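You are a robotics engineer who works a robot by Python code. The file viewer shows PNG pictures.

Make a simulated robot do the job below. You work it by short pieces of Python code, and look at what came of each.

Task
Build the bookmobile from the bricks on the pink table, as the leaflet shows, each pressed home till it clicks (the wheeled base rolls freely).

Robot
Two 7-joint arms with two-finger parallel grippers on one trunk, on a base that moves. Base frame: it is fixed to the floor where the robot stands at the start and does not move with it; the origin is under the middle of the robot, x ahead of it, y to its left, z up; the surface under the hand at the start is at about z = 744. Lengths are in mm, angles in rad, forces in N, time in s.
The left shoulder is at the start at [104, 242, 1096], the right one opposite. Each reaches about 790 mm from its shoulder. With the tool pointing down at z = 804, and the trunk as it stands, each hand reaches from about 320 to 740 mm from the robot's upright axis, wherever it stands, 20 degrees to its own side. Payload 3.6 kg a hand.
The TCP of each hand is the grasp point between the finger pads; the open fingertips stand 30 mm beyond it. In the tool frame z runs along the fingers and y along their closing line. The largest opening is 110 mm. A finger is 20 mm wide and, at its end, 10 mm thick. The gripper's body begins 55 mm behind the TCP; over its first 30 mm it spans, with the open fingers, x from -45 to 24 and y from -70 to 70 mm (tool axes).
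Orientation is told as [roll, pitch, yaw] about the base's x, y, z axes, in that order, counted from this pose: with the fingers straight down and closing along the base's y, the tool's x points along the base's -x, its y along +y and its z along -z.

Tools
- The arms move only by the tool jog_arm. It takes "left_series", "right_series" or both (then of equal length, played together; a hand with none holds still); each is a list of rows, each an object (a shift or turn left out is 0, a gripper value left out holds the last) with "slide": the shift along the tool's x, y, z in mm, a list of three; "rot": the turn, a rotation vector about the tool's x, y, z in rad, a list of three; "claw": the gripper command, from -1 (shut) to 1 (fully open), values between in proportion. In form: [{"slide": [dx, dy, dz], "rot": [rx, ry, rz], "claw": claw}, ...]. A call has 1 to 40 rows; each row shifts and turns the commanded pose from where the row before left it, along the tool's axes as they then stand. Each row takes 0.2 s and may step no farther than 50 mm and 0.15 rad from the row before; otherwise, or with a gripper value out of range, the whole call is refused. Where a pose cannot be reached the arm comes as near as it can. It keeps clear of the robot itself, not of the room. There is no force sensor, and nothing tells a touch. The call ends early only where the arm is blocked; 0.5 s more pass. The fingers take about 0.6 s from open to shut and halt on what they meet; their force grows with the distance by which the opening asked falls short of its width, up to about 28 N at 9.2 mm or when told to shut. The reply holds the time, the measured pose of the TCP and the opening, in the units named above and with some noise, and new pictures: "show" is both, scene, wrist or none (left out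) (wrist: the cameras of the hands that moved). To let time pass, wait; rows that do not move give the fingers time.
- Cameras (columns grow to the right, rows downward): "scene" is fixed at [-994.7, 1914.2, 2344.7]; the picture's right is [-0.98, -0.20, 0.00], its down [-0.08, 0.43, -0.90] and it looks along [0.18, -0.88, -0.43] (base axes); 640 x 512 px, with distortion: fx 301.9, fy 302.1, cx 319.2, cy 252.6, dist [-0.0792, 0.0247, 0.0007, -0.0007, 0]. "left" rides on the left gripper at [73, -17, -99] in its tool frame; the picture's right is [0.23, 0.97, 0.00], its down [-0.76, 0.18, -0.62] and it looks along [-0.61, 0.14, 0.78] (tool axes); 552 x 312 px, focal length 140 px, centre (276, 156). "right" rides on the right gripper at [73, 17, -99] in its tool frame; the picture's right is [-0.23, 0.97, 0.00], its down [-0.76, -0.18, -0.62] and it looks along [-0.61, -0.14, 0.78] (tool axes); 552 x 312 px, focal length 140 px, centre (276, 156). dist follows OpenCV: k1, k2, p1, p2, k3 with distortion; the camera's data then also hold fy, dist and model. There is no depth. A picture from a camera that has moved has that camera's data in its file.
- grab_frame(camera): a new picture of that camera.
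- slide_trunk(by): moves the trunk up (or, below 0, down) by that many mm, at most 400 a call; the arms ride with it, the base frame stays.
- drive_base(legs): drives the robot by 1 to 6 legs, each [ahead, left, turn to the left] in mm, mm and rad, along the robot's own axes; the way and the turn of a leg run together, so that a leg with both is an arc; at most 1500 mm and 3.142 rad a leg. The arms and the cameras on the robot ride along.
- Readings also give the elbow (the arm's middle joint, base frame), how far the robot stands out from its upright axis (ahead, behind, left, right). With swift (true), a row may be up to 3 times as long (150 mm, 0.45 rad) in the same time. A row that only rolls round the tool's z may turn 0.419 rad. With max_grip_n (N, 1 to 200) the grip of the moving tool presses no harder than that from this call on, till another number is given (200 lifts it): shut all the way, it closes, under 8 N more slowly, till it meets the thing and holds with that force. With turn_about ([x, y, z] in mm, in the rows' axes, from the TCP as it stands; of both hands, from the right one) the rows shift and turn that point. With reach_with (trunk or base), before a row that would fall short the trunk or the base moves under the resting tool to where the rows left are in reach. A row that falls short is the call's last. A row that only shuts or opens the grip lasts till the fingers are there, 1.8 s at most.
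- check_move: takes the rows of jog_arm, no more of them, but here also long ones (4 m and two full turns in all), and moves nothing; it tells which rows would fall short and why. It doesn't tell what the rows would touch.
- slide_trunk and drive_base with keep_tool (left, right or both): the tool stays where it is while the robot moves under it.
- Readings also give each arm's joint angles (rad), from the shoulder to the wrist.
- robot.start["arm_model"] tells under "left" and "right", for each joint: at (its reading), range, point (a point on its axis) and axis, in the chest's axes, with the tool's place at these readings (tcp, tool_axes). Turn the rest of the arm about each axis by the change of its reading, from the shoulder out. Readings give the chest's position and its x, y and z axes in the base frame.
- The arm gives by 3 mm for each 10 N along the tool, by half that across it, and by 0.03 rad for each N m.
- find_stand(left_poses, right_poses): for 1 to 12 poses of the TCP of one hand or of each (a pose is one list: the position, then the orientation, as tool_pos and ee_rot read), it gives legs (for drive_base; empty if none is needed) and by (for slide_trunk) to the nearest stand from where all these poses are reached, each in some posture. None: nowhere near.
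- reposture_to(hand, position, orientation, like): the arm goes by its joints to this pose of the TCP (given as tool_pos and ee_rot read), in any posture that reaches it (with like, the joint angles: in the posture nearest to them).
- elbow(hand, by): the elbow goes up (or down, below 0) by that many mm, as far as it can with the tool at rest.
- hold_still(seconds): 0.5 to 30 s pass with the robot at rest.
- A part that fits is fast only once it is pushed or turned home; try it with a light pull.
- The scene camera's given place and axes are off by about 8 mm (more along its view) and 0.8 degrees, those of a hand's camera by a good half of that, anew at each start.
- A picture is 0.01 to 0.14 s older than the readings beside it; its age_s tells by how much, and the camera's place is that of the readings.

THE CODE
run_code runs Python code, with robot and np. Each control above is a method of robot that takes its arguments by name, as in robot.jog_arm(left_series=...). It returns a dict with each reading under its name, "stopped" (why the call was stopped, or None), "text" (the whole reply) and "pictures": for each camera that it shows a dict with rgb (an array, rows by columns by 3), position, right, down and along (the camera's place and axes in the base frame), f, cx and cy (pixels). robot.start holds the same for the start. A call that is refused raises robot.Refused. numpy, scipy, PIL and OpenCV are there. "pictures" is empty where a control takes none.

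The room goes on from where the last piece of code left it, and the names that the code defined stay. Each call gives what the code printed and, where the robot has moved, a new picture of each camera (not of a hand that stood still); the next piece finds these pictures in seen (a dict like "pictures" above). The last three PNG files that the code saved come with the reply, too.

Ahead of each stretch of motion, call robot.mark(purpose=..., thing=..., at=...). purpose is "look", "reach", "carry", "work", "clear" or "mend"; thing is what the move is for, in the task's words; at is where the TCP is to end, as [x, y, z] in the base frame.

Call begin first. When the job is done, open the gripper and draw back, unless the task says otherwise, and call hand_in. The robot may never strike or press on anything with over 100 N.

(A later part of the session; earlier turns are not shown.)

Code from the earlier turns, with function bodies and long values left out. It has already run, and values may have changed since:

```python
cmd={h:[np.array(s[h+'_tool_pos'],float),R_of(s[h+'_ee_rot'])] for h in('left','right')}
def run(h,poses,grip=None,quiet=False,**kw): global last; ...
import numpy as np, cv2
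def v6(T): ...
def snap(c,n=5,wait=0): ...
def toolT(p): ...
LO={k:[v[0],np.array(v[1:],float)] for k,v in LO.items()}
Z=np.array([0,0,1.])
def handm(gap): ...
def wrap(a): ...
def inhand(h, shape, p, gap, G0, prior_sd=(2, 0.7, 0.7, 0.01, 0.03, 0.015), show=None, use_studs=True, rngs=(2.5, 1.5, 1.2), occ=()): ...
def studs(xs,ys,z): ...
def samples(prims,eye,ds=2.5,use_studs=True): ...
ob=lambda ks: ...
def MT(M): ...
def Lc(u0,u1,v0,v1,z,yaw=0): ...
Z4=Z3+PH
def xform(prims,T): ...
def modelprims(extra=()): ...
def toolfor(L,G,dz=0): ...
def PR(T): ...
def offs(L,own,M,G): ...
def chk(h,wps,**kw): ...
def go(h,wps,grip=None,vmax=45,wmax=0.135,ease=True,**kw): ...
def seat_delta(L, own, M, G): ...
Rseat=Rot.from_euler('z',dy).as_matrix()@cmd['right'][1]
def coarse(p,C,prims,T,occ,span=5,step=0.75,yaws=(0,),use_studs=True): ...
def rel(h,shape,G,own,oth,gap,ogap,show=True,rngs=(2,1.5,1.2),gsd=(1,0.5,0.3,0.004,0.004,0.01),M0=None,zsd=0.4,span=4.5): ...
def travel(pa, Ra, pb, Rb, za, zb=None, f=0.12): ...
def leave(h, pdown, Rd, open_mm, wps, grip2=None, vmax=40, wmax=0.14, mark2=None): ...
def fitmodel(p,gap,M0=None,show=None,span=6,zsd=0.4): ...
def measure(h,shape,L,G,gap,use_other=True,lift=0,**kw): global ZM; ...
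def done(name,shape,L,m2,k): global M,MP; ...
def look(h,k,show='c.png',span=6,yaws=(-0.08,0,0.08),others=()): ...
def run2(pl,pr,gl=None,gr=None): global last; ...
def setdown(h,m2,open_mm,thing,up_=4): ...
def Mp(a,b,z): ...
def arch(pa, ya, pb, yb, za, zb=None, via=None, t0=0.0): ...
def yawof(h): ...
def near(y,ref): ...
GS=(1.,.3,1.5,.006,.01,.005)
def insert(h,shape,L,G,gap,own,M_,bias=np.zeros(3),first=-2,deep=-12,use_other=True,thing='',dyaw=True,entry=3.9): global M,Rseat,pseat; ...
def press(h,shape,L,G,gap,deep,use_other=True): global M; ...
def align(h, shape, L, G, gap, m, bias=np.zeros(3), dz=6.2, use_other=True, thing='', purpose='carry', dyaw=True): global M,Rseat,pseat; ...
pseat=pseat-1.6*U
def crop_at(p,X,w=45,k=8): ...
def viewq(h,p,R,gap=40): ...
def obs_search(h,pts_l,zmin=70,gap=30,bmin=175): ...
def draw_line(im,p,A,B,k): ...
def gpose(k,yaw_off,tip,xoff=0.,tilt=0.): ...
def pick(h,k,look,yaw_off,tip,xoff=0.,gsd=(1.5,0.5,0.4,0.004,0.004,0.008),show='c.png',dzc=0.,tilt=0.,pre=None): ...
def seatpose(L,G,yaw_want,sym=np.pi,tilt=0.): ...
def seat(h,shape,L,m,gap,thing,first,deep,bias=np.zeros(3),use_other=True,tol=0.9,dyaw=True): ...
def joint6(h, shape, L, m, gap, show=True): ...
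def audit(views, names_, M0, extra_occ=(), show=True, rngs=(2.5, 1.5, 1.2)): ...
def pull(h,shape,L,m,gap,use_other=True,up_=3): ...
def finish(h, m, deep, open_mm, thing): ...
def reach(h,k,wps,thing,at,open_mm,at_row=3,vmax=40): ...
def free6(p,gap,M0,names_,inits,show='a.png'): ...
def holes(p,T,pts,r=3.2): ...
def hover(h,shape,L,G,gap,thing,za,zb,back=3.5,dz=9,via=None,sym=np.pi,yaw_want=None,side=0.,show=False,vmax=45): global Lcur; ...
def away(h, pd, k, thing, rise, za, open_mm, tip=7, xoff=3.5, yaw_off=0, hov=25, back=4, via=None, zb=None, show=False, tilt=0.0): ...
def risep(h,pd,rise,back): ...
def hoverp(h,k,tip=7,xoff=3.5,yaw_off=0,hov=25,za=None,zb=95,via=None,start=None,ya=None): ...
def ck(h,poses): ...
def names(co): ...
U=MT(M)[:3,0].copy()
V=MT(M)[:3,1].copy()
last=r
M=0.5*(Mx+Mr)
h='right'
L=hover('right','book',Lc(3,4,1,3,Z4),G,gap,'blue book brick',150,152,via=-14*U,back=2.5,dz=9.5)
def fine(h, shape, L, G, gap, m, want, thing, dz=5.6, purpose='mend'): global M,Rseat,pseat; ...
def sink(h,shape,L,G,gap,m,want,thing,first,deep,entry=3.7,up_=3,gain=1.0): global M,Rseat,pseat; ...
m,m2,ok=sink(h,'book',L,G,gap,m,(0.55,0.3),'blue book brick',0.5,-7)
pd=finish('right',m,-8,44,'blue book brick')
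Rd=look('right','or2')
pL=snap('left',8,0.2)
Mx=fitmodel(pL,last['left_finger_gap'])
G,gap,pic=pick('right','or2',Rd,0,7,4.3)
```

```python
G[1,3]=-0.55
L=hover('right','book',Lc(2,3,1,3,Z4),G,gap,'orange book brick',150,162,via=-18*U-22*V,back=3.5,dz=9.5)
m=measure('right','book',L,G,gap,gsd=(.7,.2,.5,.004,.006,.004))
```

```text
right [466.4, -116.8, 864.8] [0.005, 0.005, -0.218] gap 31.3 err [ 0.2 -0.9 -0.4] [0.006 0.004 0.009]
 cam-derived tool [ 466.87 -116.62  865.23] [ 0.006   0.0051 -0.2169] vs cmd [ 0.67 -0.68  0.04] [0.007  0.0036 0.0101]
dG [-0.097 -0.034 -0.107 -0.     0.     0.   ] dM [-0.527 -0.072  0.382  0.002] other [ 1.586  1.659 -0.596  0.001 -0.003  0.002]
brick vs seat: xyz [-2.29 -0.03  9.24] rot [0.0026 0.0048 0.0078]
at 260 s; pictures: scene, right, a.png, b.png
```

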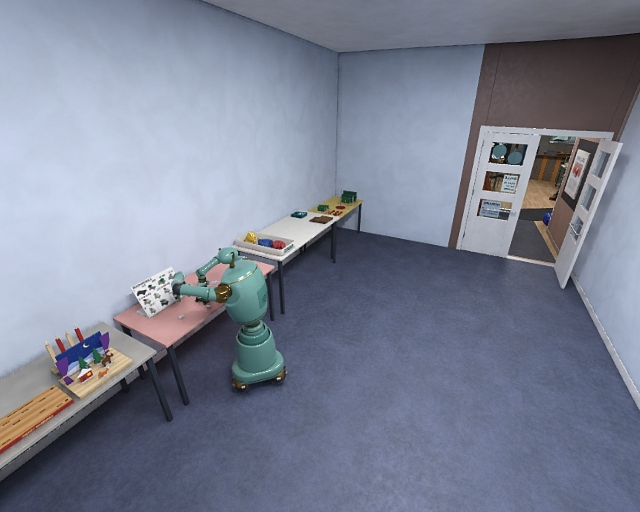

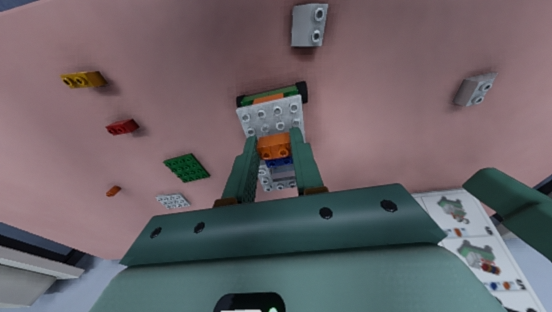

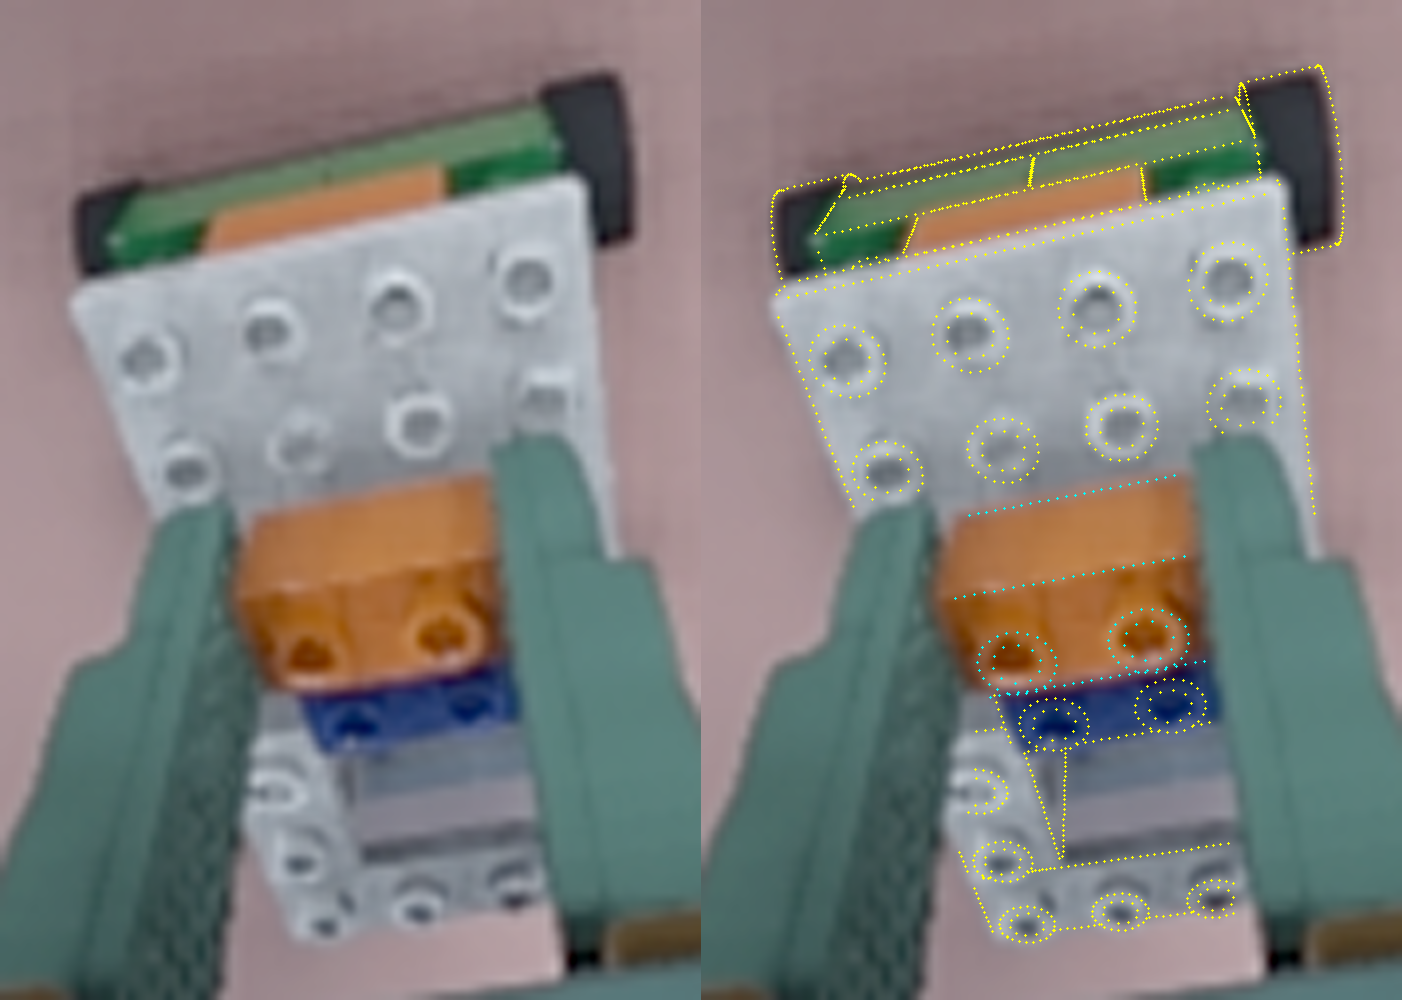

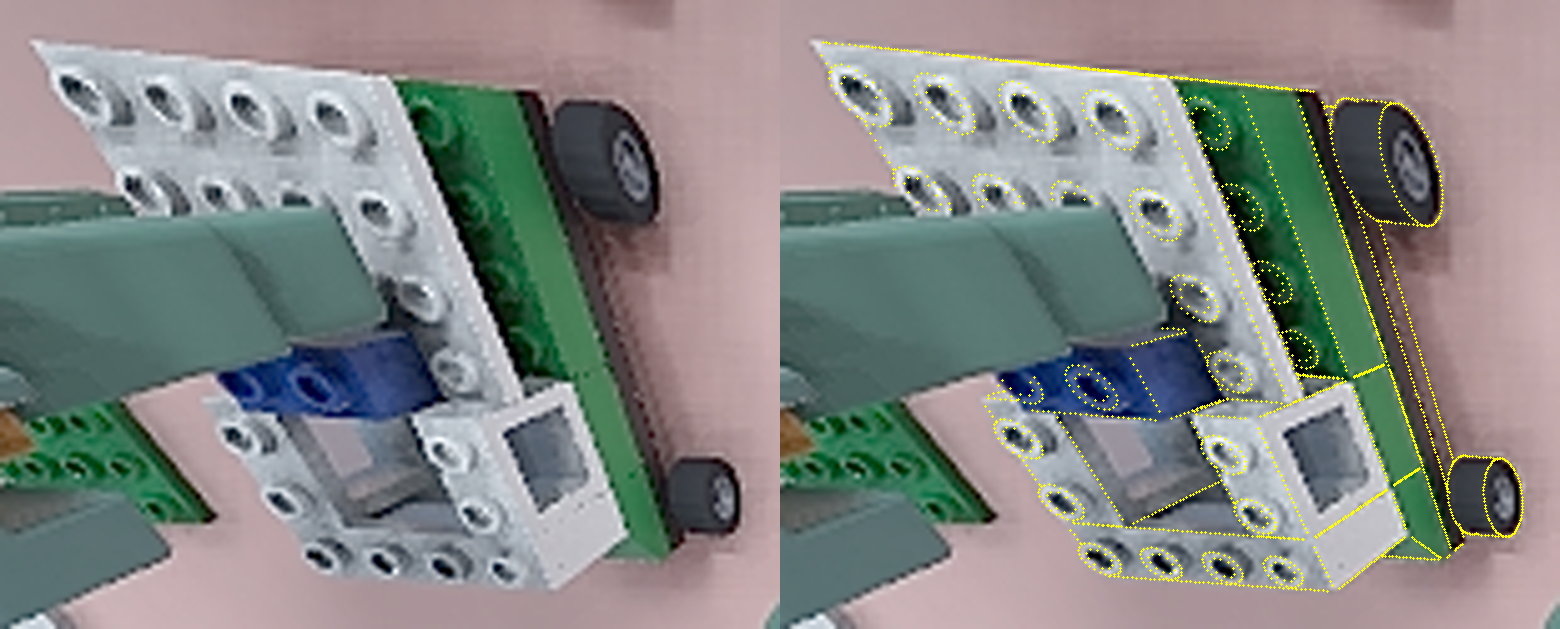

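```python
def place(h,shape,L,m,gap,thing,want,first,deep,up_=3,dz=6.3,tol=0.75):
    Um=MT(m['M'])[:3,0];Vm=MT(m['M'])[:3,1]
    m=align(h,shape,L,m['G'],gap,m,bias=want[0]*Um+want[1]*Vm,dz=dz,thing=thing);G=m['G']
    D=L[:2,:2]@m['v'][:2]-np.array(want)
    if np.abs(D).max()>1.6: print('OFF');m['G0']=G;return m,None,False
    return sink(h,shape,L,G,gap,m,want,thing,first,deep,up_=up_)
m,m2,ok=place(h,'book',L,m,gap,'orange book brick',(0.85,0.25),0.5,-7)
```

```text
cam-derived tool [ 469.92 -115.91  860.82] [ 0.006   0.0038 -0.2282] vs cmd [ 0.59  0.43 -1.43] [0.0067 0.0024 0.0065]
dG [ 0.032 -0.068 -0.018 -0.     0.     0.   ] dM [-0.006  0.796 -0.319 -0.001] other [ 1.648  2.578 -1.227  0.001 -0.003  0.001]
brick vs seat: xyz [0.73 0.43 5.55] rot [ 0.0029  0.0037 -0.0028]
 cam-derived tool [ 469.57 -115.92  859.39] [ 0.0059  0.0029 -0.2265] vs cmd [0.16 0.63 2.2 ] [0.0064 0.0015 0.0083]
dG [ 0.16  -0.059 -0.265 -0.001  0.     0.   ] dM [-0.266  0.083  0.215  0.002] other [ 1.617  2.667 -0.675  0.    -0.002  0.002]
brick vs seat: xyz [0.53 0.31 3.86] rot [ 0.0036  0.0031 -0.003 ]
force 7.3
NOT ENTERED
at 262 s; pictures: scene, right, a.png, b.png
```

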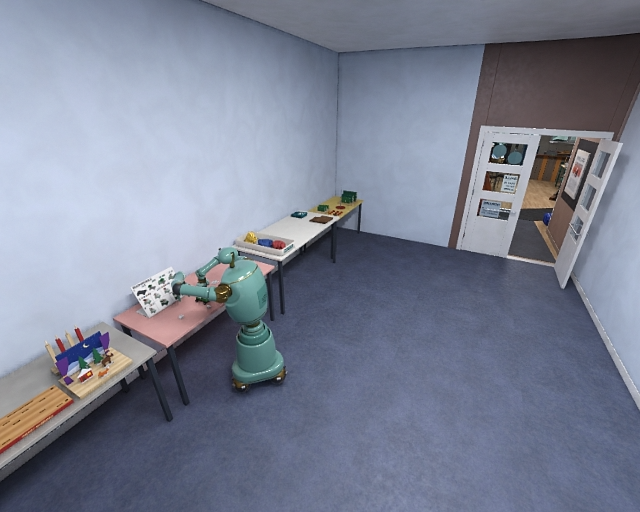

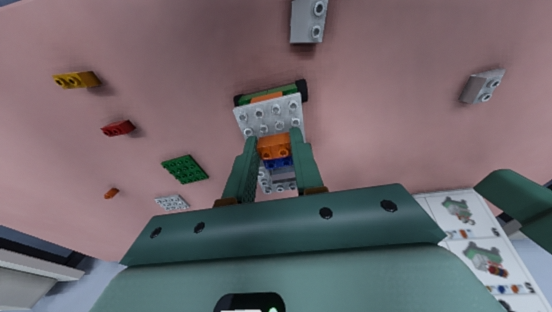

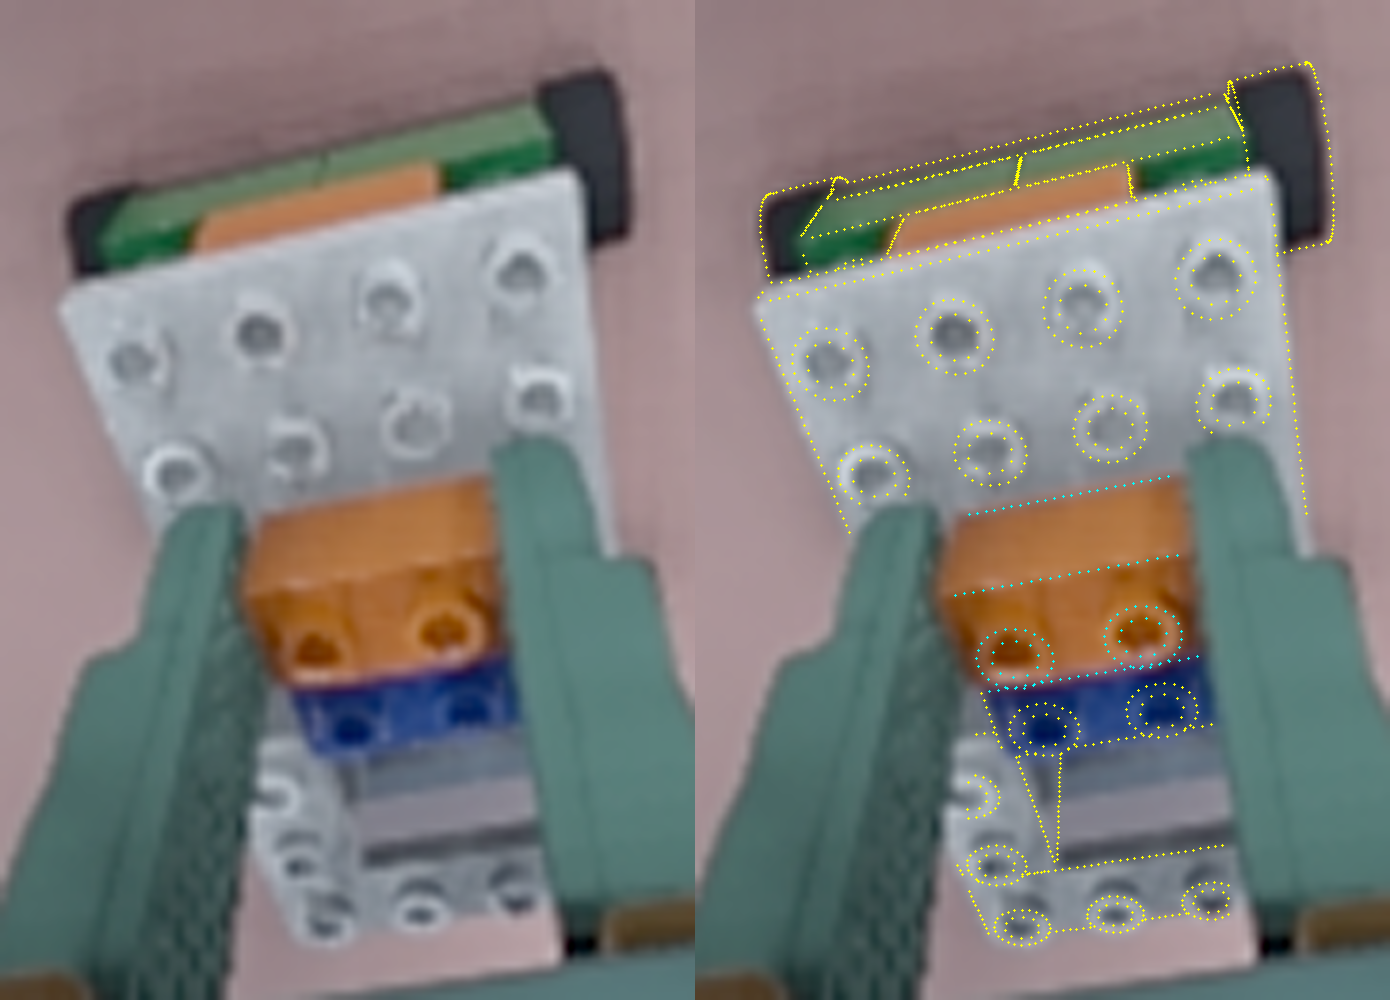

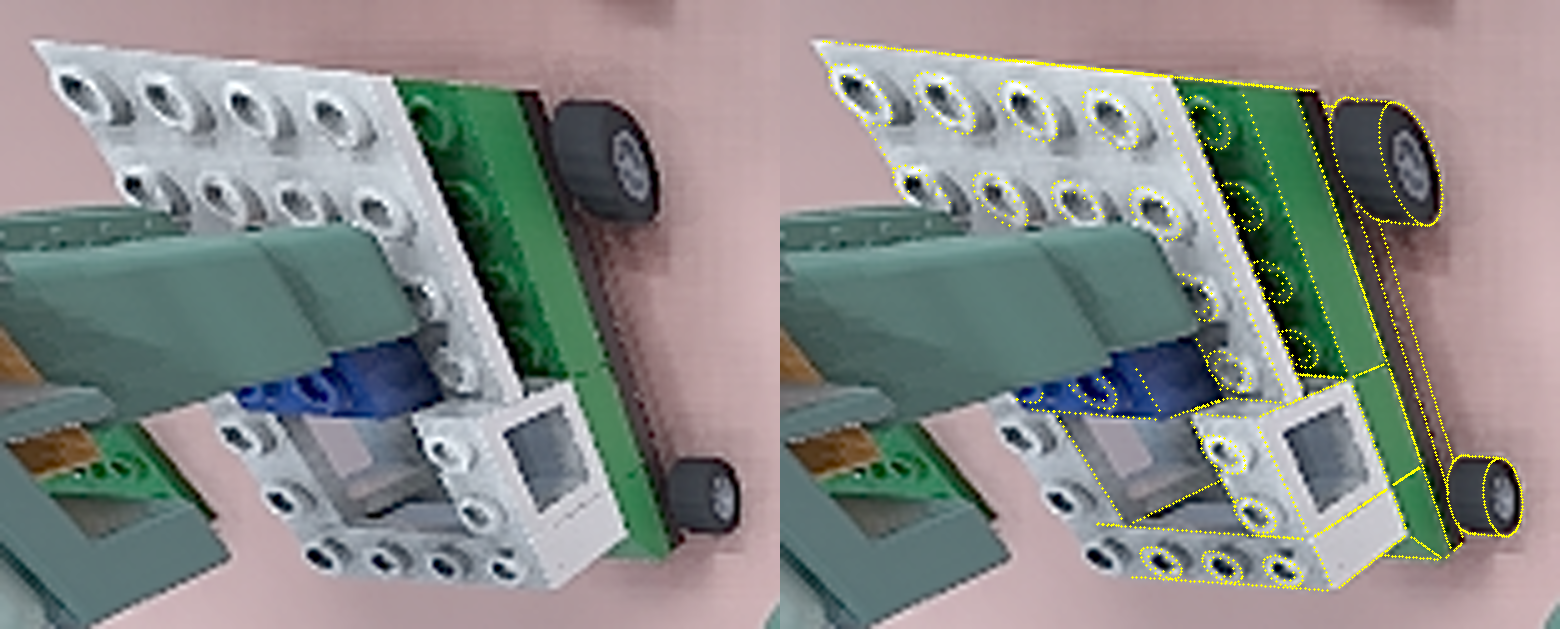

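```python
G=m['G0']
m=press(h,'book',L,G,gap,-3)
```

```text
cam-derived tool [ 470.3  -117.1   858.57] [ 0.0037 -0.0018 -0.2287] vs cmd [ 0.9  -0.54  4.88] [ 0.0031 -0.0026  0.006 ]
dG [ 0.21  -0.063 -0.327 -0.001  0.001  0.   ] dM [ 0.736 -1.263 -0.109 -0.001] other [ 2.342  1.379 -0.946  0.001 -0.002  0.001]
brick vs seat: xyz [0.63 0.27 3.45] rot [ 0.0013 -0.0015 -0.0044]
force 16.3
at 263 s; pictures: scene, a.png, b.png
```

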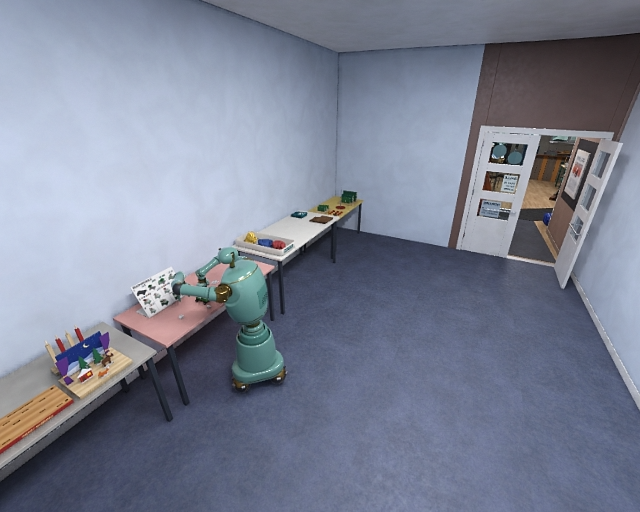

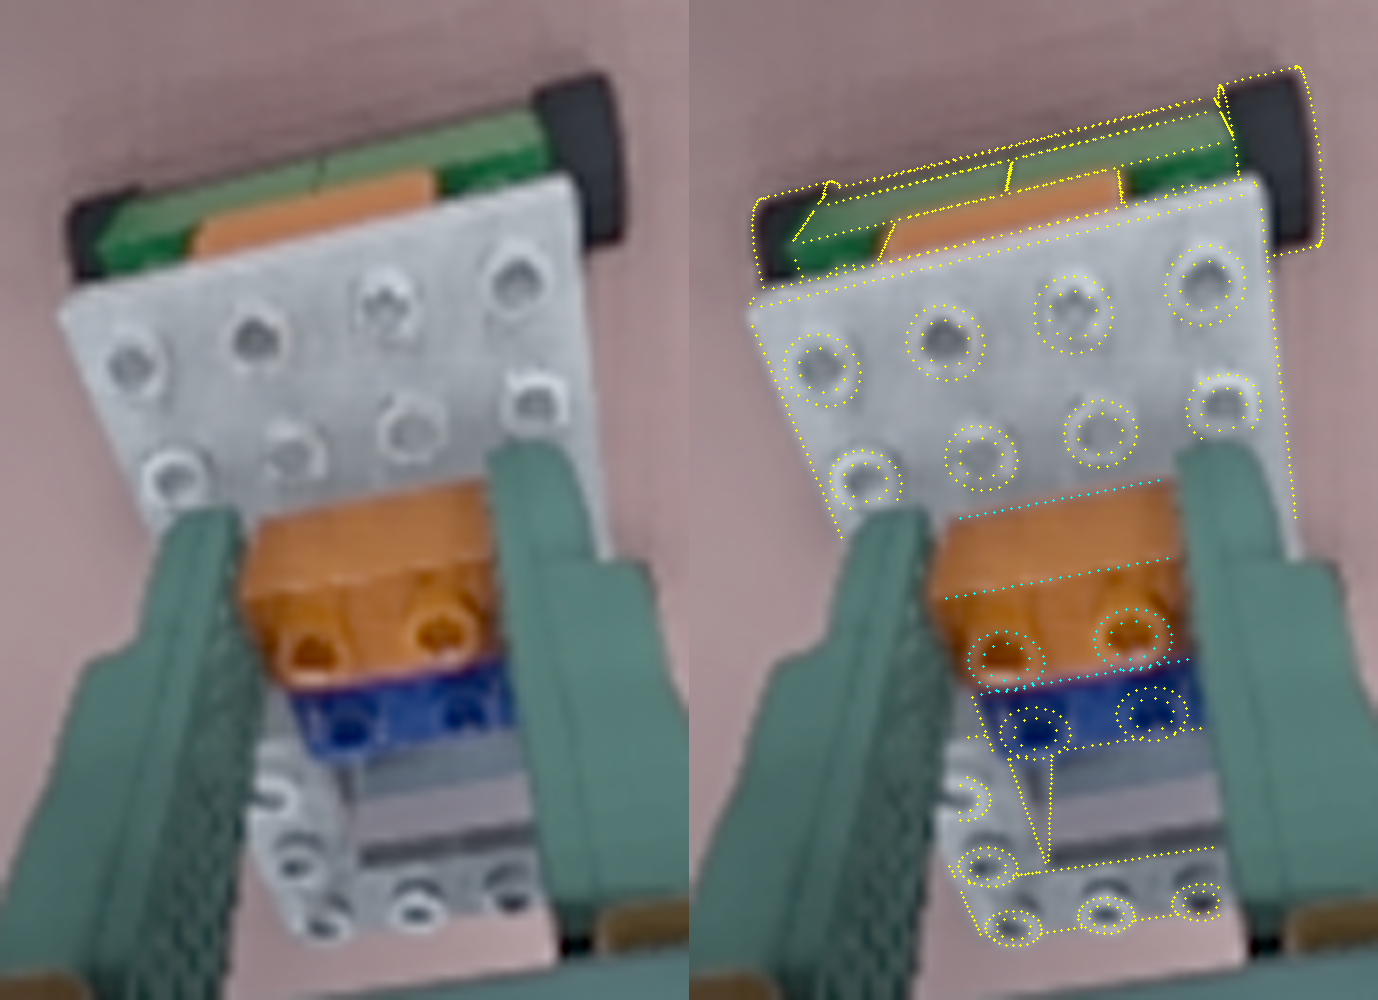

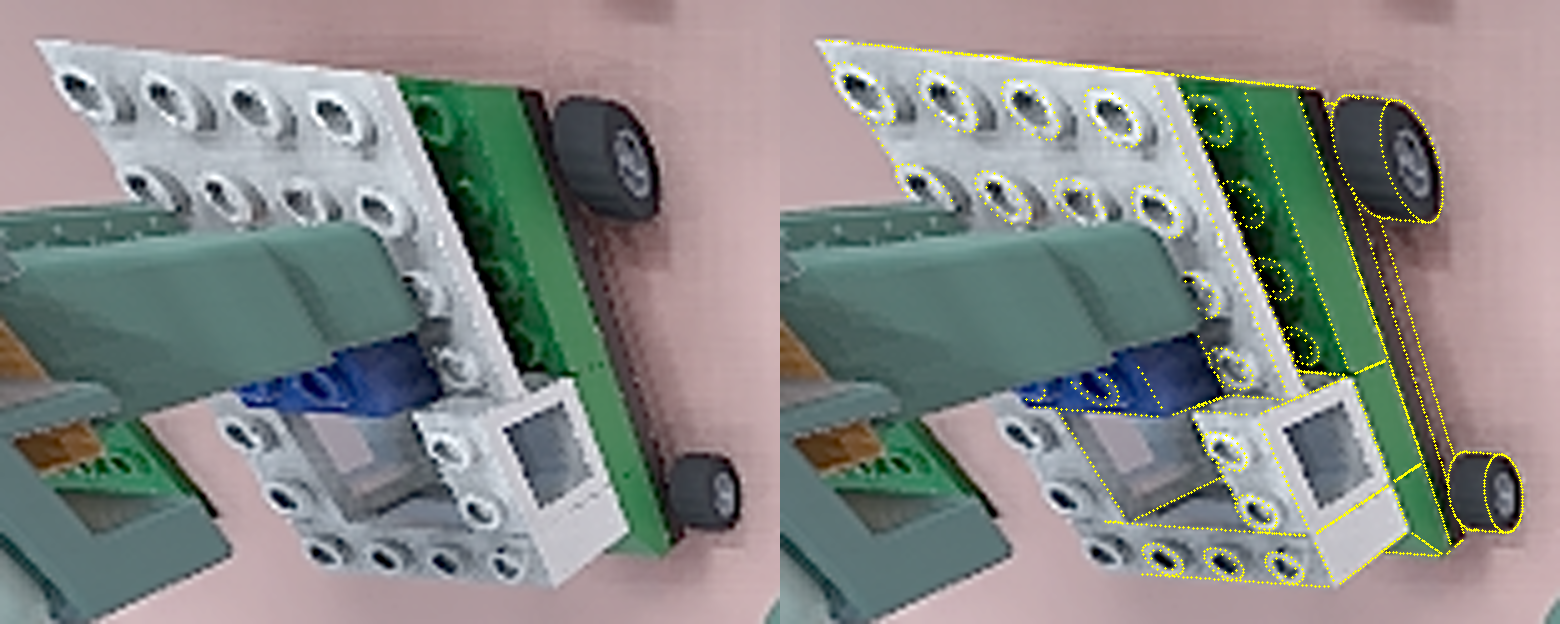

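```python
m['G']=G;offs(L,m['own'],m['M'],G)
m=fine(h,'book',L,G,gap,m,(1.9,0.2),'orange book brick',dz=5.3)
```

```text
brick vs seat: xyz [0.85 0.33 3.13] rot [ 0.0005 -0.002  -0.004 ]
 cam-derived tool [ 472.11 -118.44  860.82] [ 0.0059  0.0066 -0.2265] vs cmd [ 1.72 -1.51  0.08] [0.0072 0.005  0.0082]
dG [ 0.03  -0.034  0.015 -0.     0.     0.   ] dM [ 0.352 -0.411  0.082  0.002] other [ 2.502  0.997 -0.783  0.001 -0.002  0.003]
brick vs seat: xyz [ 2.14 -0.16  5.13] rot [ 0.0032  0.0065 -0.0036]
at 264 s; pictures: scene, a.png, b.png
```

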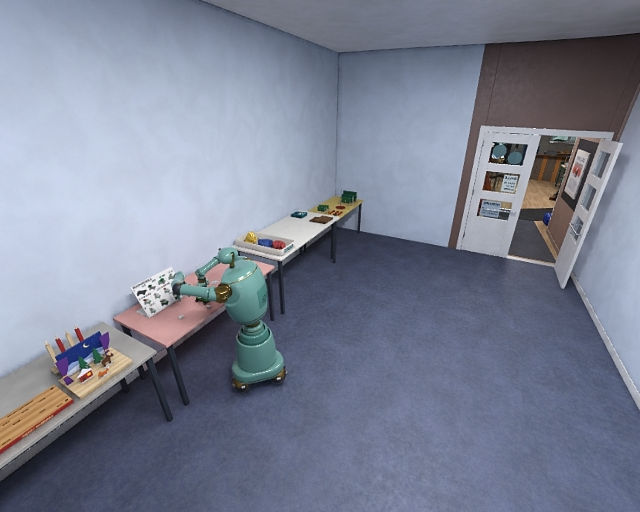

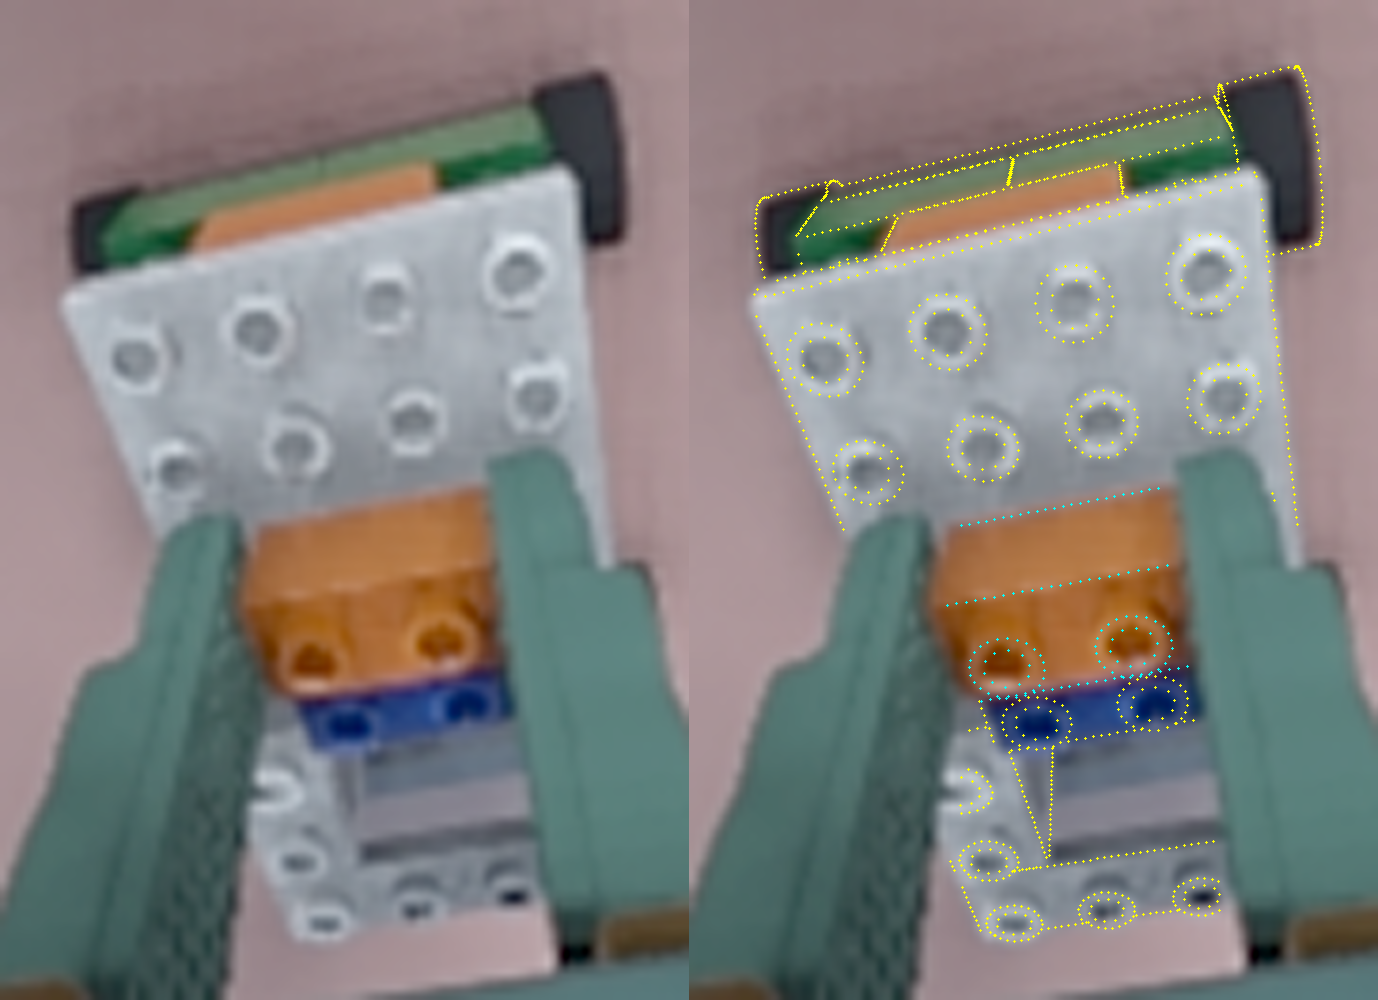

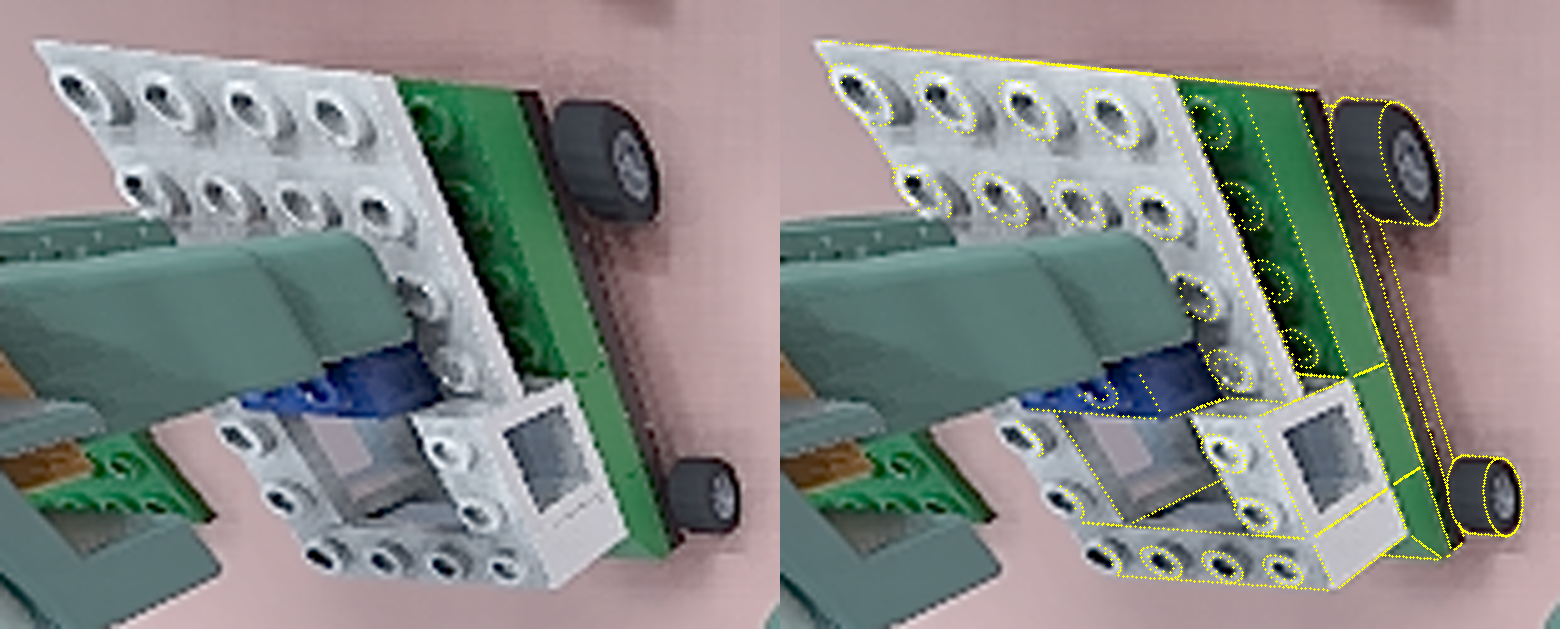

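```python
def sink(h,shape,L,G,gap,m,want,thing,first,deep,entry=3.1,up_=3,gain=1.0):
    global M,pseat,Rseat
    Um=MT(M)[:3,0];Vm=MT(M)[:3,1]
    d,dy=seat_delta(L,m['own'],m['M'],m['G']);c=d+want[0]*Um+want[1]*Vm;c[:2]*=gain
    pseat=cmd[h][0]+c;Rseat=cmd[h][1];z0=-d[2]
    robot.mark(purpose='work',thing=thing,at=pseat.tolist())
    zs=([6.0] if z0>6.8 else [])+[min(z0-0.3,5.2),3.5,1.5]+([first] if first<1.5 else [])
    run(h,[(pseat+z*Z,Rseat) for z in zs],quiet=True);M=m['M'].copy()
    m=measure(h,shape,L,G,gap,True,gsd=GS,rngs=(3,2,1.5,1.2),show=True);m['G0']=G
    print('force',round(m['force'],1));M=m['M']
    if m['v'][2]>entry or np.abs(L[:2,:2]@m['v'][:2]-want).max()>1.5: print('NOT ENTERED');return m,None,False
    m=press(h,shape,L,G,gap,deep)
    if m['v'][2]>=0.9: print('NOT HOME');return m,None,False
    m2,ok=pull(h,shape,L,m,gap,up_=up_);return m,m2,ok
G=m['G'].copy();G[0,3]+=0.9;G[2,3]-=1.1;m['G']=G;offs(L,m['own'],m['M'],G)
m,m2,ok=sink(h,'book',L,G,gap,m,(1.2,0.25),'orange book brick',0.5,-7)
```

```text
brick vs seat: xyz [ 1.25 -0.16  6.23] rot [ 0.0032  0.0065 -0.0036]
 cam-derived tool [ 472.34 -117.26  855.38] [ 0.0054  0.0032 -0.2263] vs cmd [ 1.9  -0.72  0.37] [0.006  0.0019 0.0084]
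dG [-0.15  -0.03  -0.031 -0.001  0.001  0.   ] dM [ 0.629  1.279 -0.61   0.001] other [ 2.855  2.461 -1.296  0.001 -0.002  0.003]
brick vs seat: xyz [ 1.13 -0.37  1.52] rot [ 0.0033  0.004  -0.0043]
force 1.2
 cam-derived tool [ 471.92 -117.82  855.72] [-0.0009 -0.0014 -0.2301] vs cmd [ 1.47 -1.28  8.21] [-0.0012 -0.0012  0.0046]
dG [-0.202 -0.039  0.096 -0.     0.     0.   ] dM [-0.128 -1.161  0.548 -0.003] other [ 2.725  1.052 -0.241  0.002  0.002 -0.002]
brick vs seat: xyz [ 0.93 -0.18  0.6 ] rot [-0.0031 -0.0011 -0.0048]
force 27.4
 cam-derived tool [ 471.   -116.29  856.43] [ 0.0061  0.0064 -0.2275] vs cmd [ 0.56  0.25 -1.08] [0.0074 0.0048 0.0072]
dG [-0.237 -0.039  0.163 -0.     0.     0.   ] dM [-1.447  2.15  -0.119  0.002] other [ 1.401  1.322 -0.998 -0.005 -0.005 -0.001]
brick vs seat: xyz [ 1.35 -0.35 -0.22] rot [ 0.0038  0.0065 -0.0042]
model [-0.037 -0.146 -0.731 -0.002  0.012 -0.002] joint [ 0.036 -0.008  1.606  0.007  0.002 -0.   ] other [ 1.344  1.175 -1.703 -0.006  0.005 -0.002]
pull: hand rose by 0.71 model by 1.43 CHECK
at 267 s; pictures: scene, right, a.png, b.png
```

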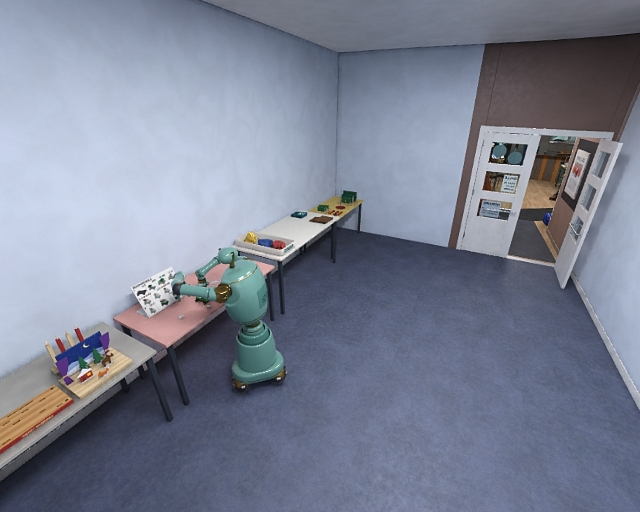

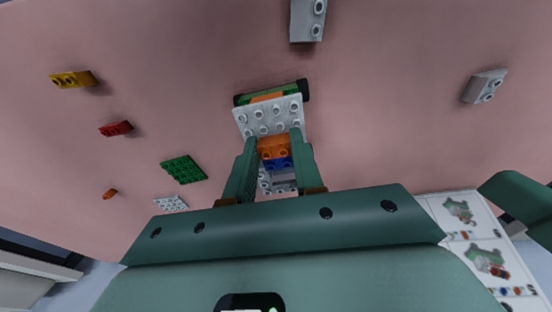

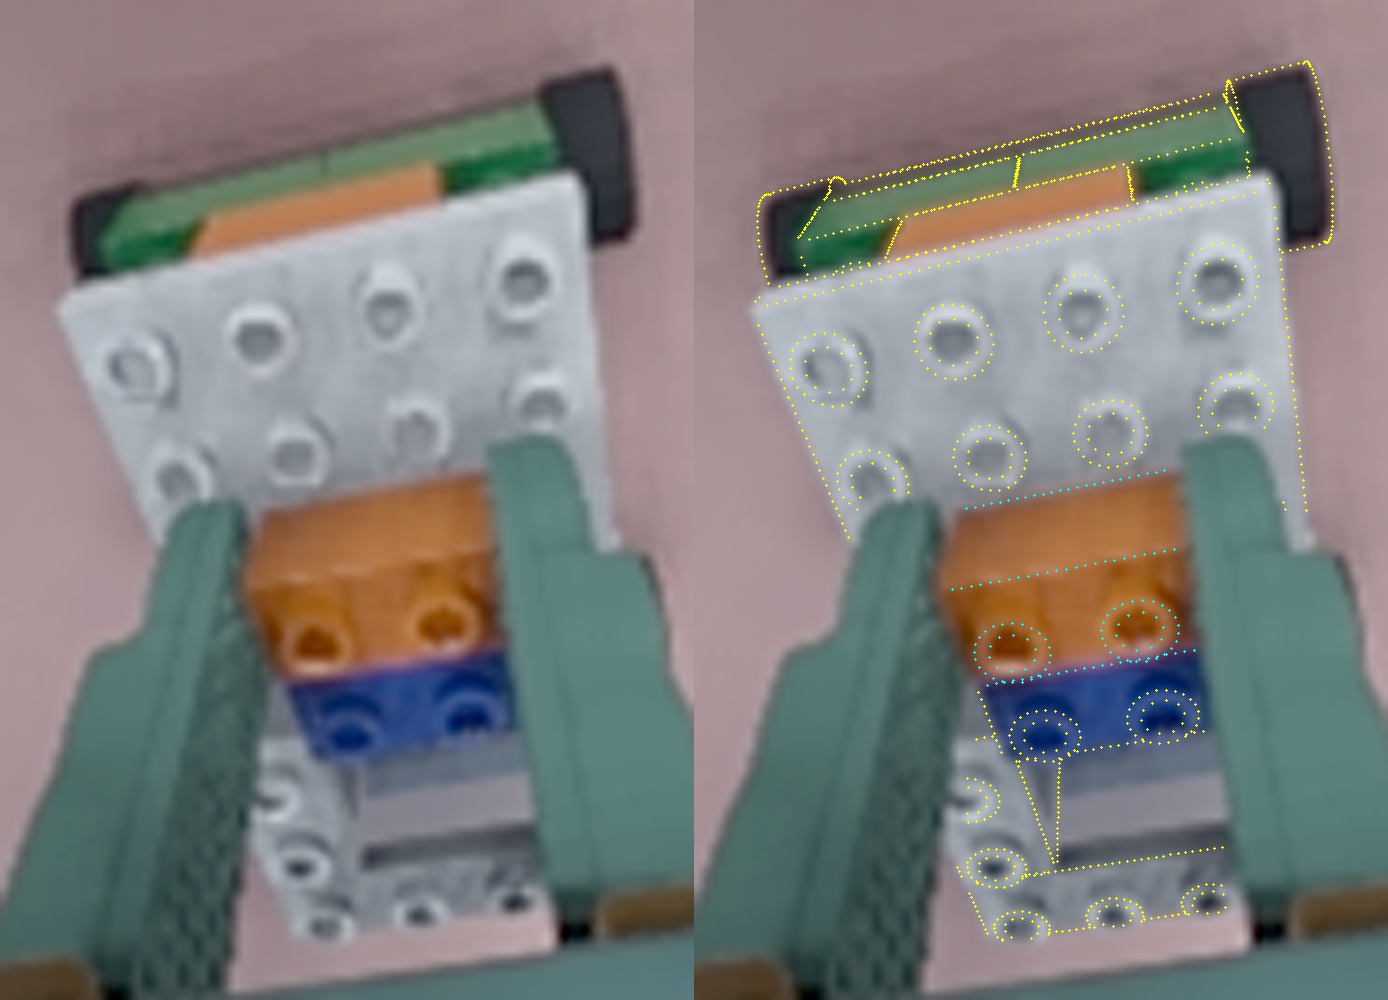

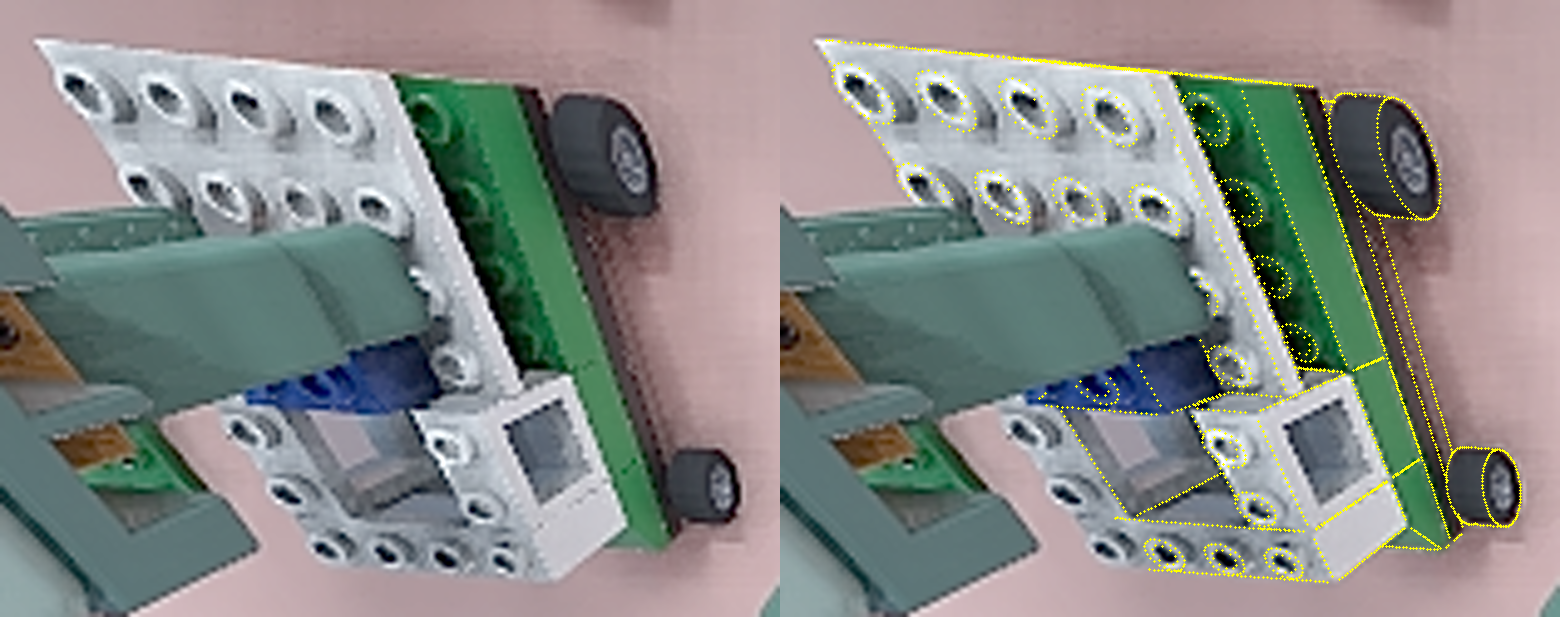

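```python
pd=finish('right',m,-8,44,'orange book brick')
done('O2','book',L,m2,'or2')
away('right',pd,'red1','red book brick',34,150,50,xoff=4.3,zb=100,back=2,show=True)
away('right',pd,'red1','red book brick',34,150,50,xoff=4.3,zb=100,back=2)
Rd=look('right','red1');print(LO['red1'])
pL=snap('left',8,0.2)
Mx=fitmodel(pL,last['left_finger_gap'])
x=audit([(pL,last['left_finger_gap'])],['B3','O2'],Mx)
```

```text
[-28.1  -0.2 118.1] -0.23
[-29.3  -0.2 130. ] -0.23
[-29.3  -0.2 147. ] -0.23
[-31.2 -14.2 151.7] -0.24
[-35.4 -44.5 146.2] -0.24
[-40.3 -80.2 136.9] -0.24
[ -45.1 -116.   127.7] -0.24
[ -50.  -151.7  118.5] -0.24
[ -54.9 -187.5  109.2] -0.24
[ -59.8 -223.    99.7] -0.25
[ -62.1 -240.    77.2] -0.25
[ -62.1 -240.    62.3] -0.25
right [383.7, -344.0, 801.4] [0.006, 0.004, -0.241] gap 50.0 err [ 0.6 -1.5 -2.7] [0.007 0.002 0.006]
 cam-derived tool [ 384.68 -343.57  803.08] [ 0.0049  0.0047 -0.2444] vs cmd [ 1.57 -1.05 -0.98] [0.0059 0.0034 0.0022]
fit [388.355, -343.273, -0.258, 742.06] 
 sd [0.229, 0.255, 0.026, 0.01] 
 n,med [(112, 0.31)]
['book', array([ 388.3551, -343.2733,   -0.2585])]
model [ 496.722 -123.794  742.788   -0.227]
B3 [-0.004 -0.012 -0.025  0.006  0.003  0.001]
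O2 [ 0.118 -0.012  0.374  0.028  0.017 -0.   ]
at 272 s; pictures: scene, right, c.png, a.png
```

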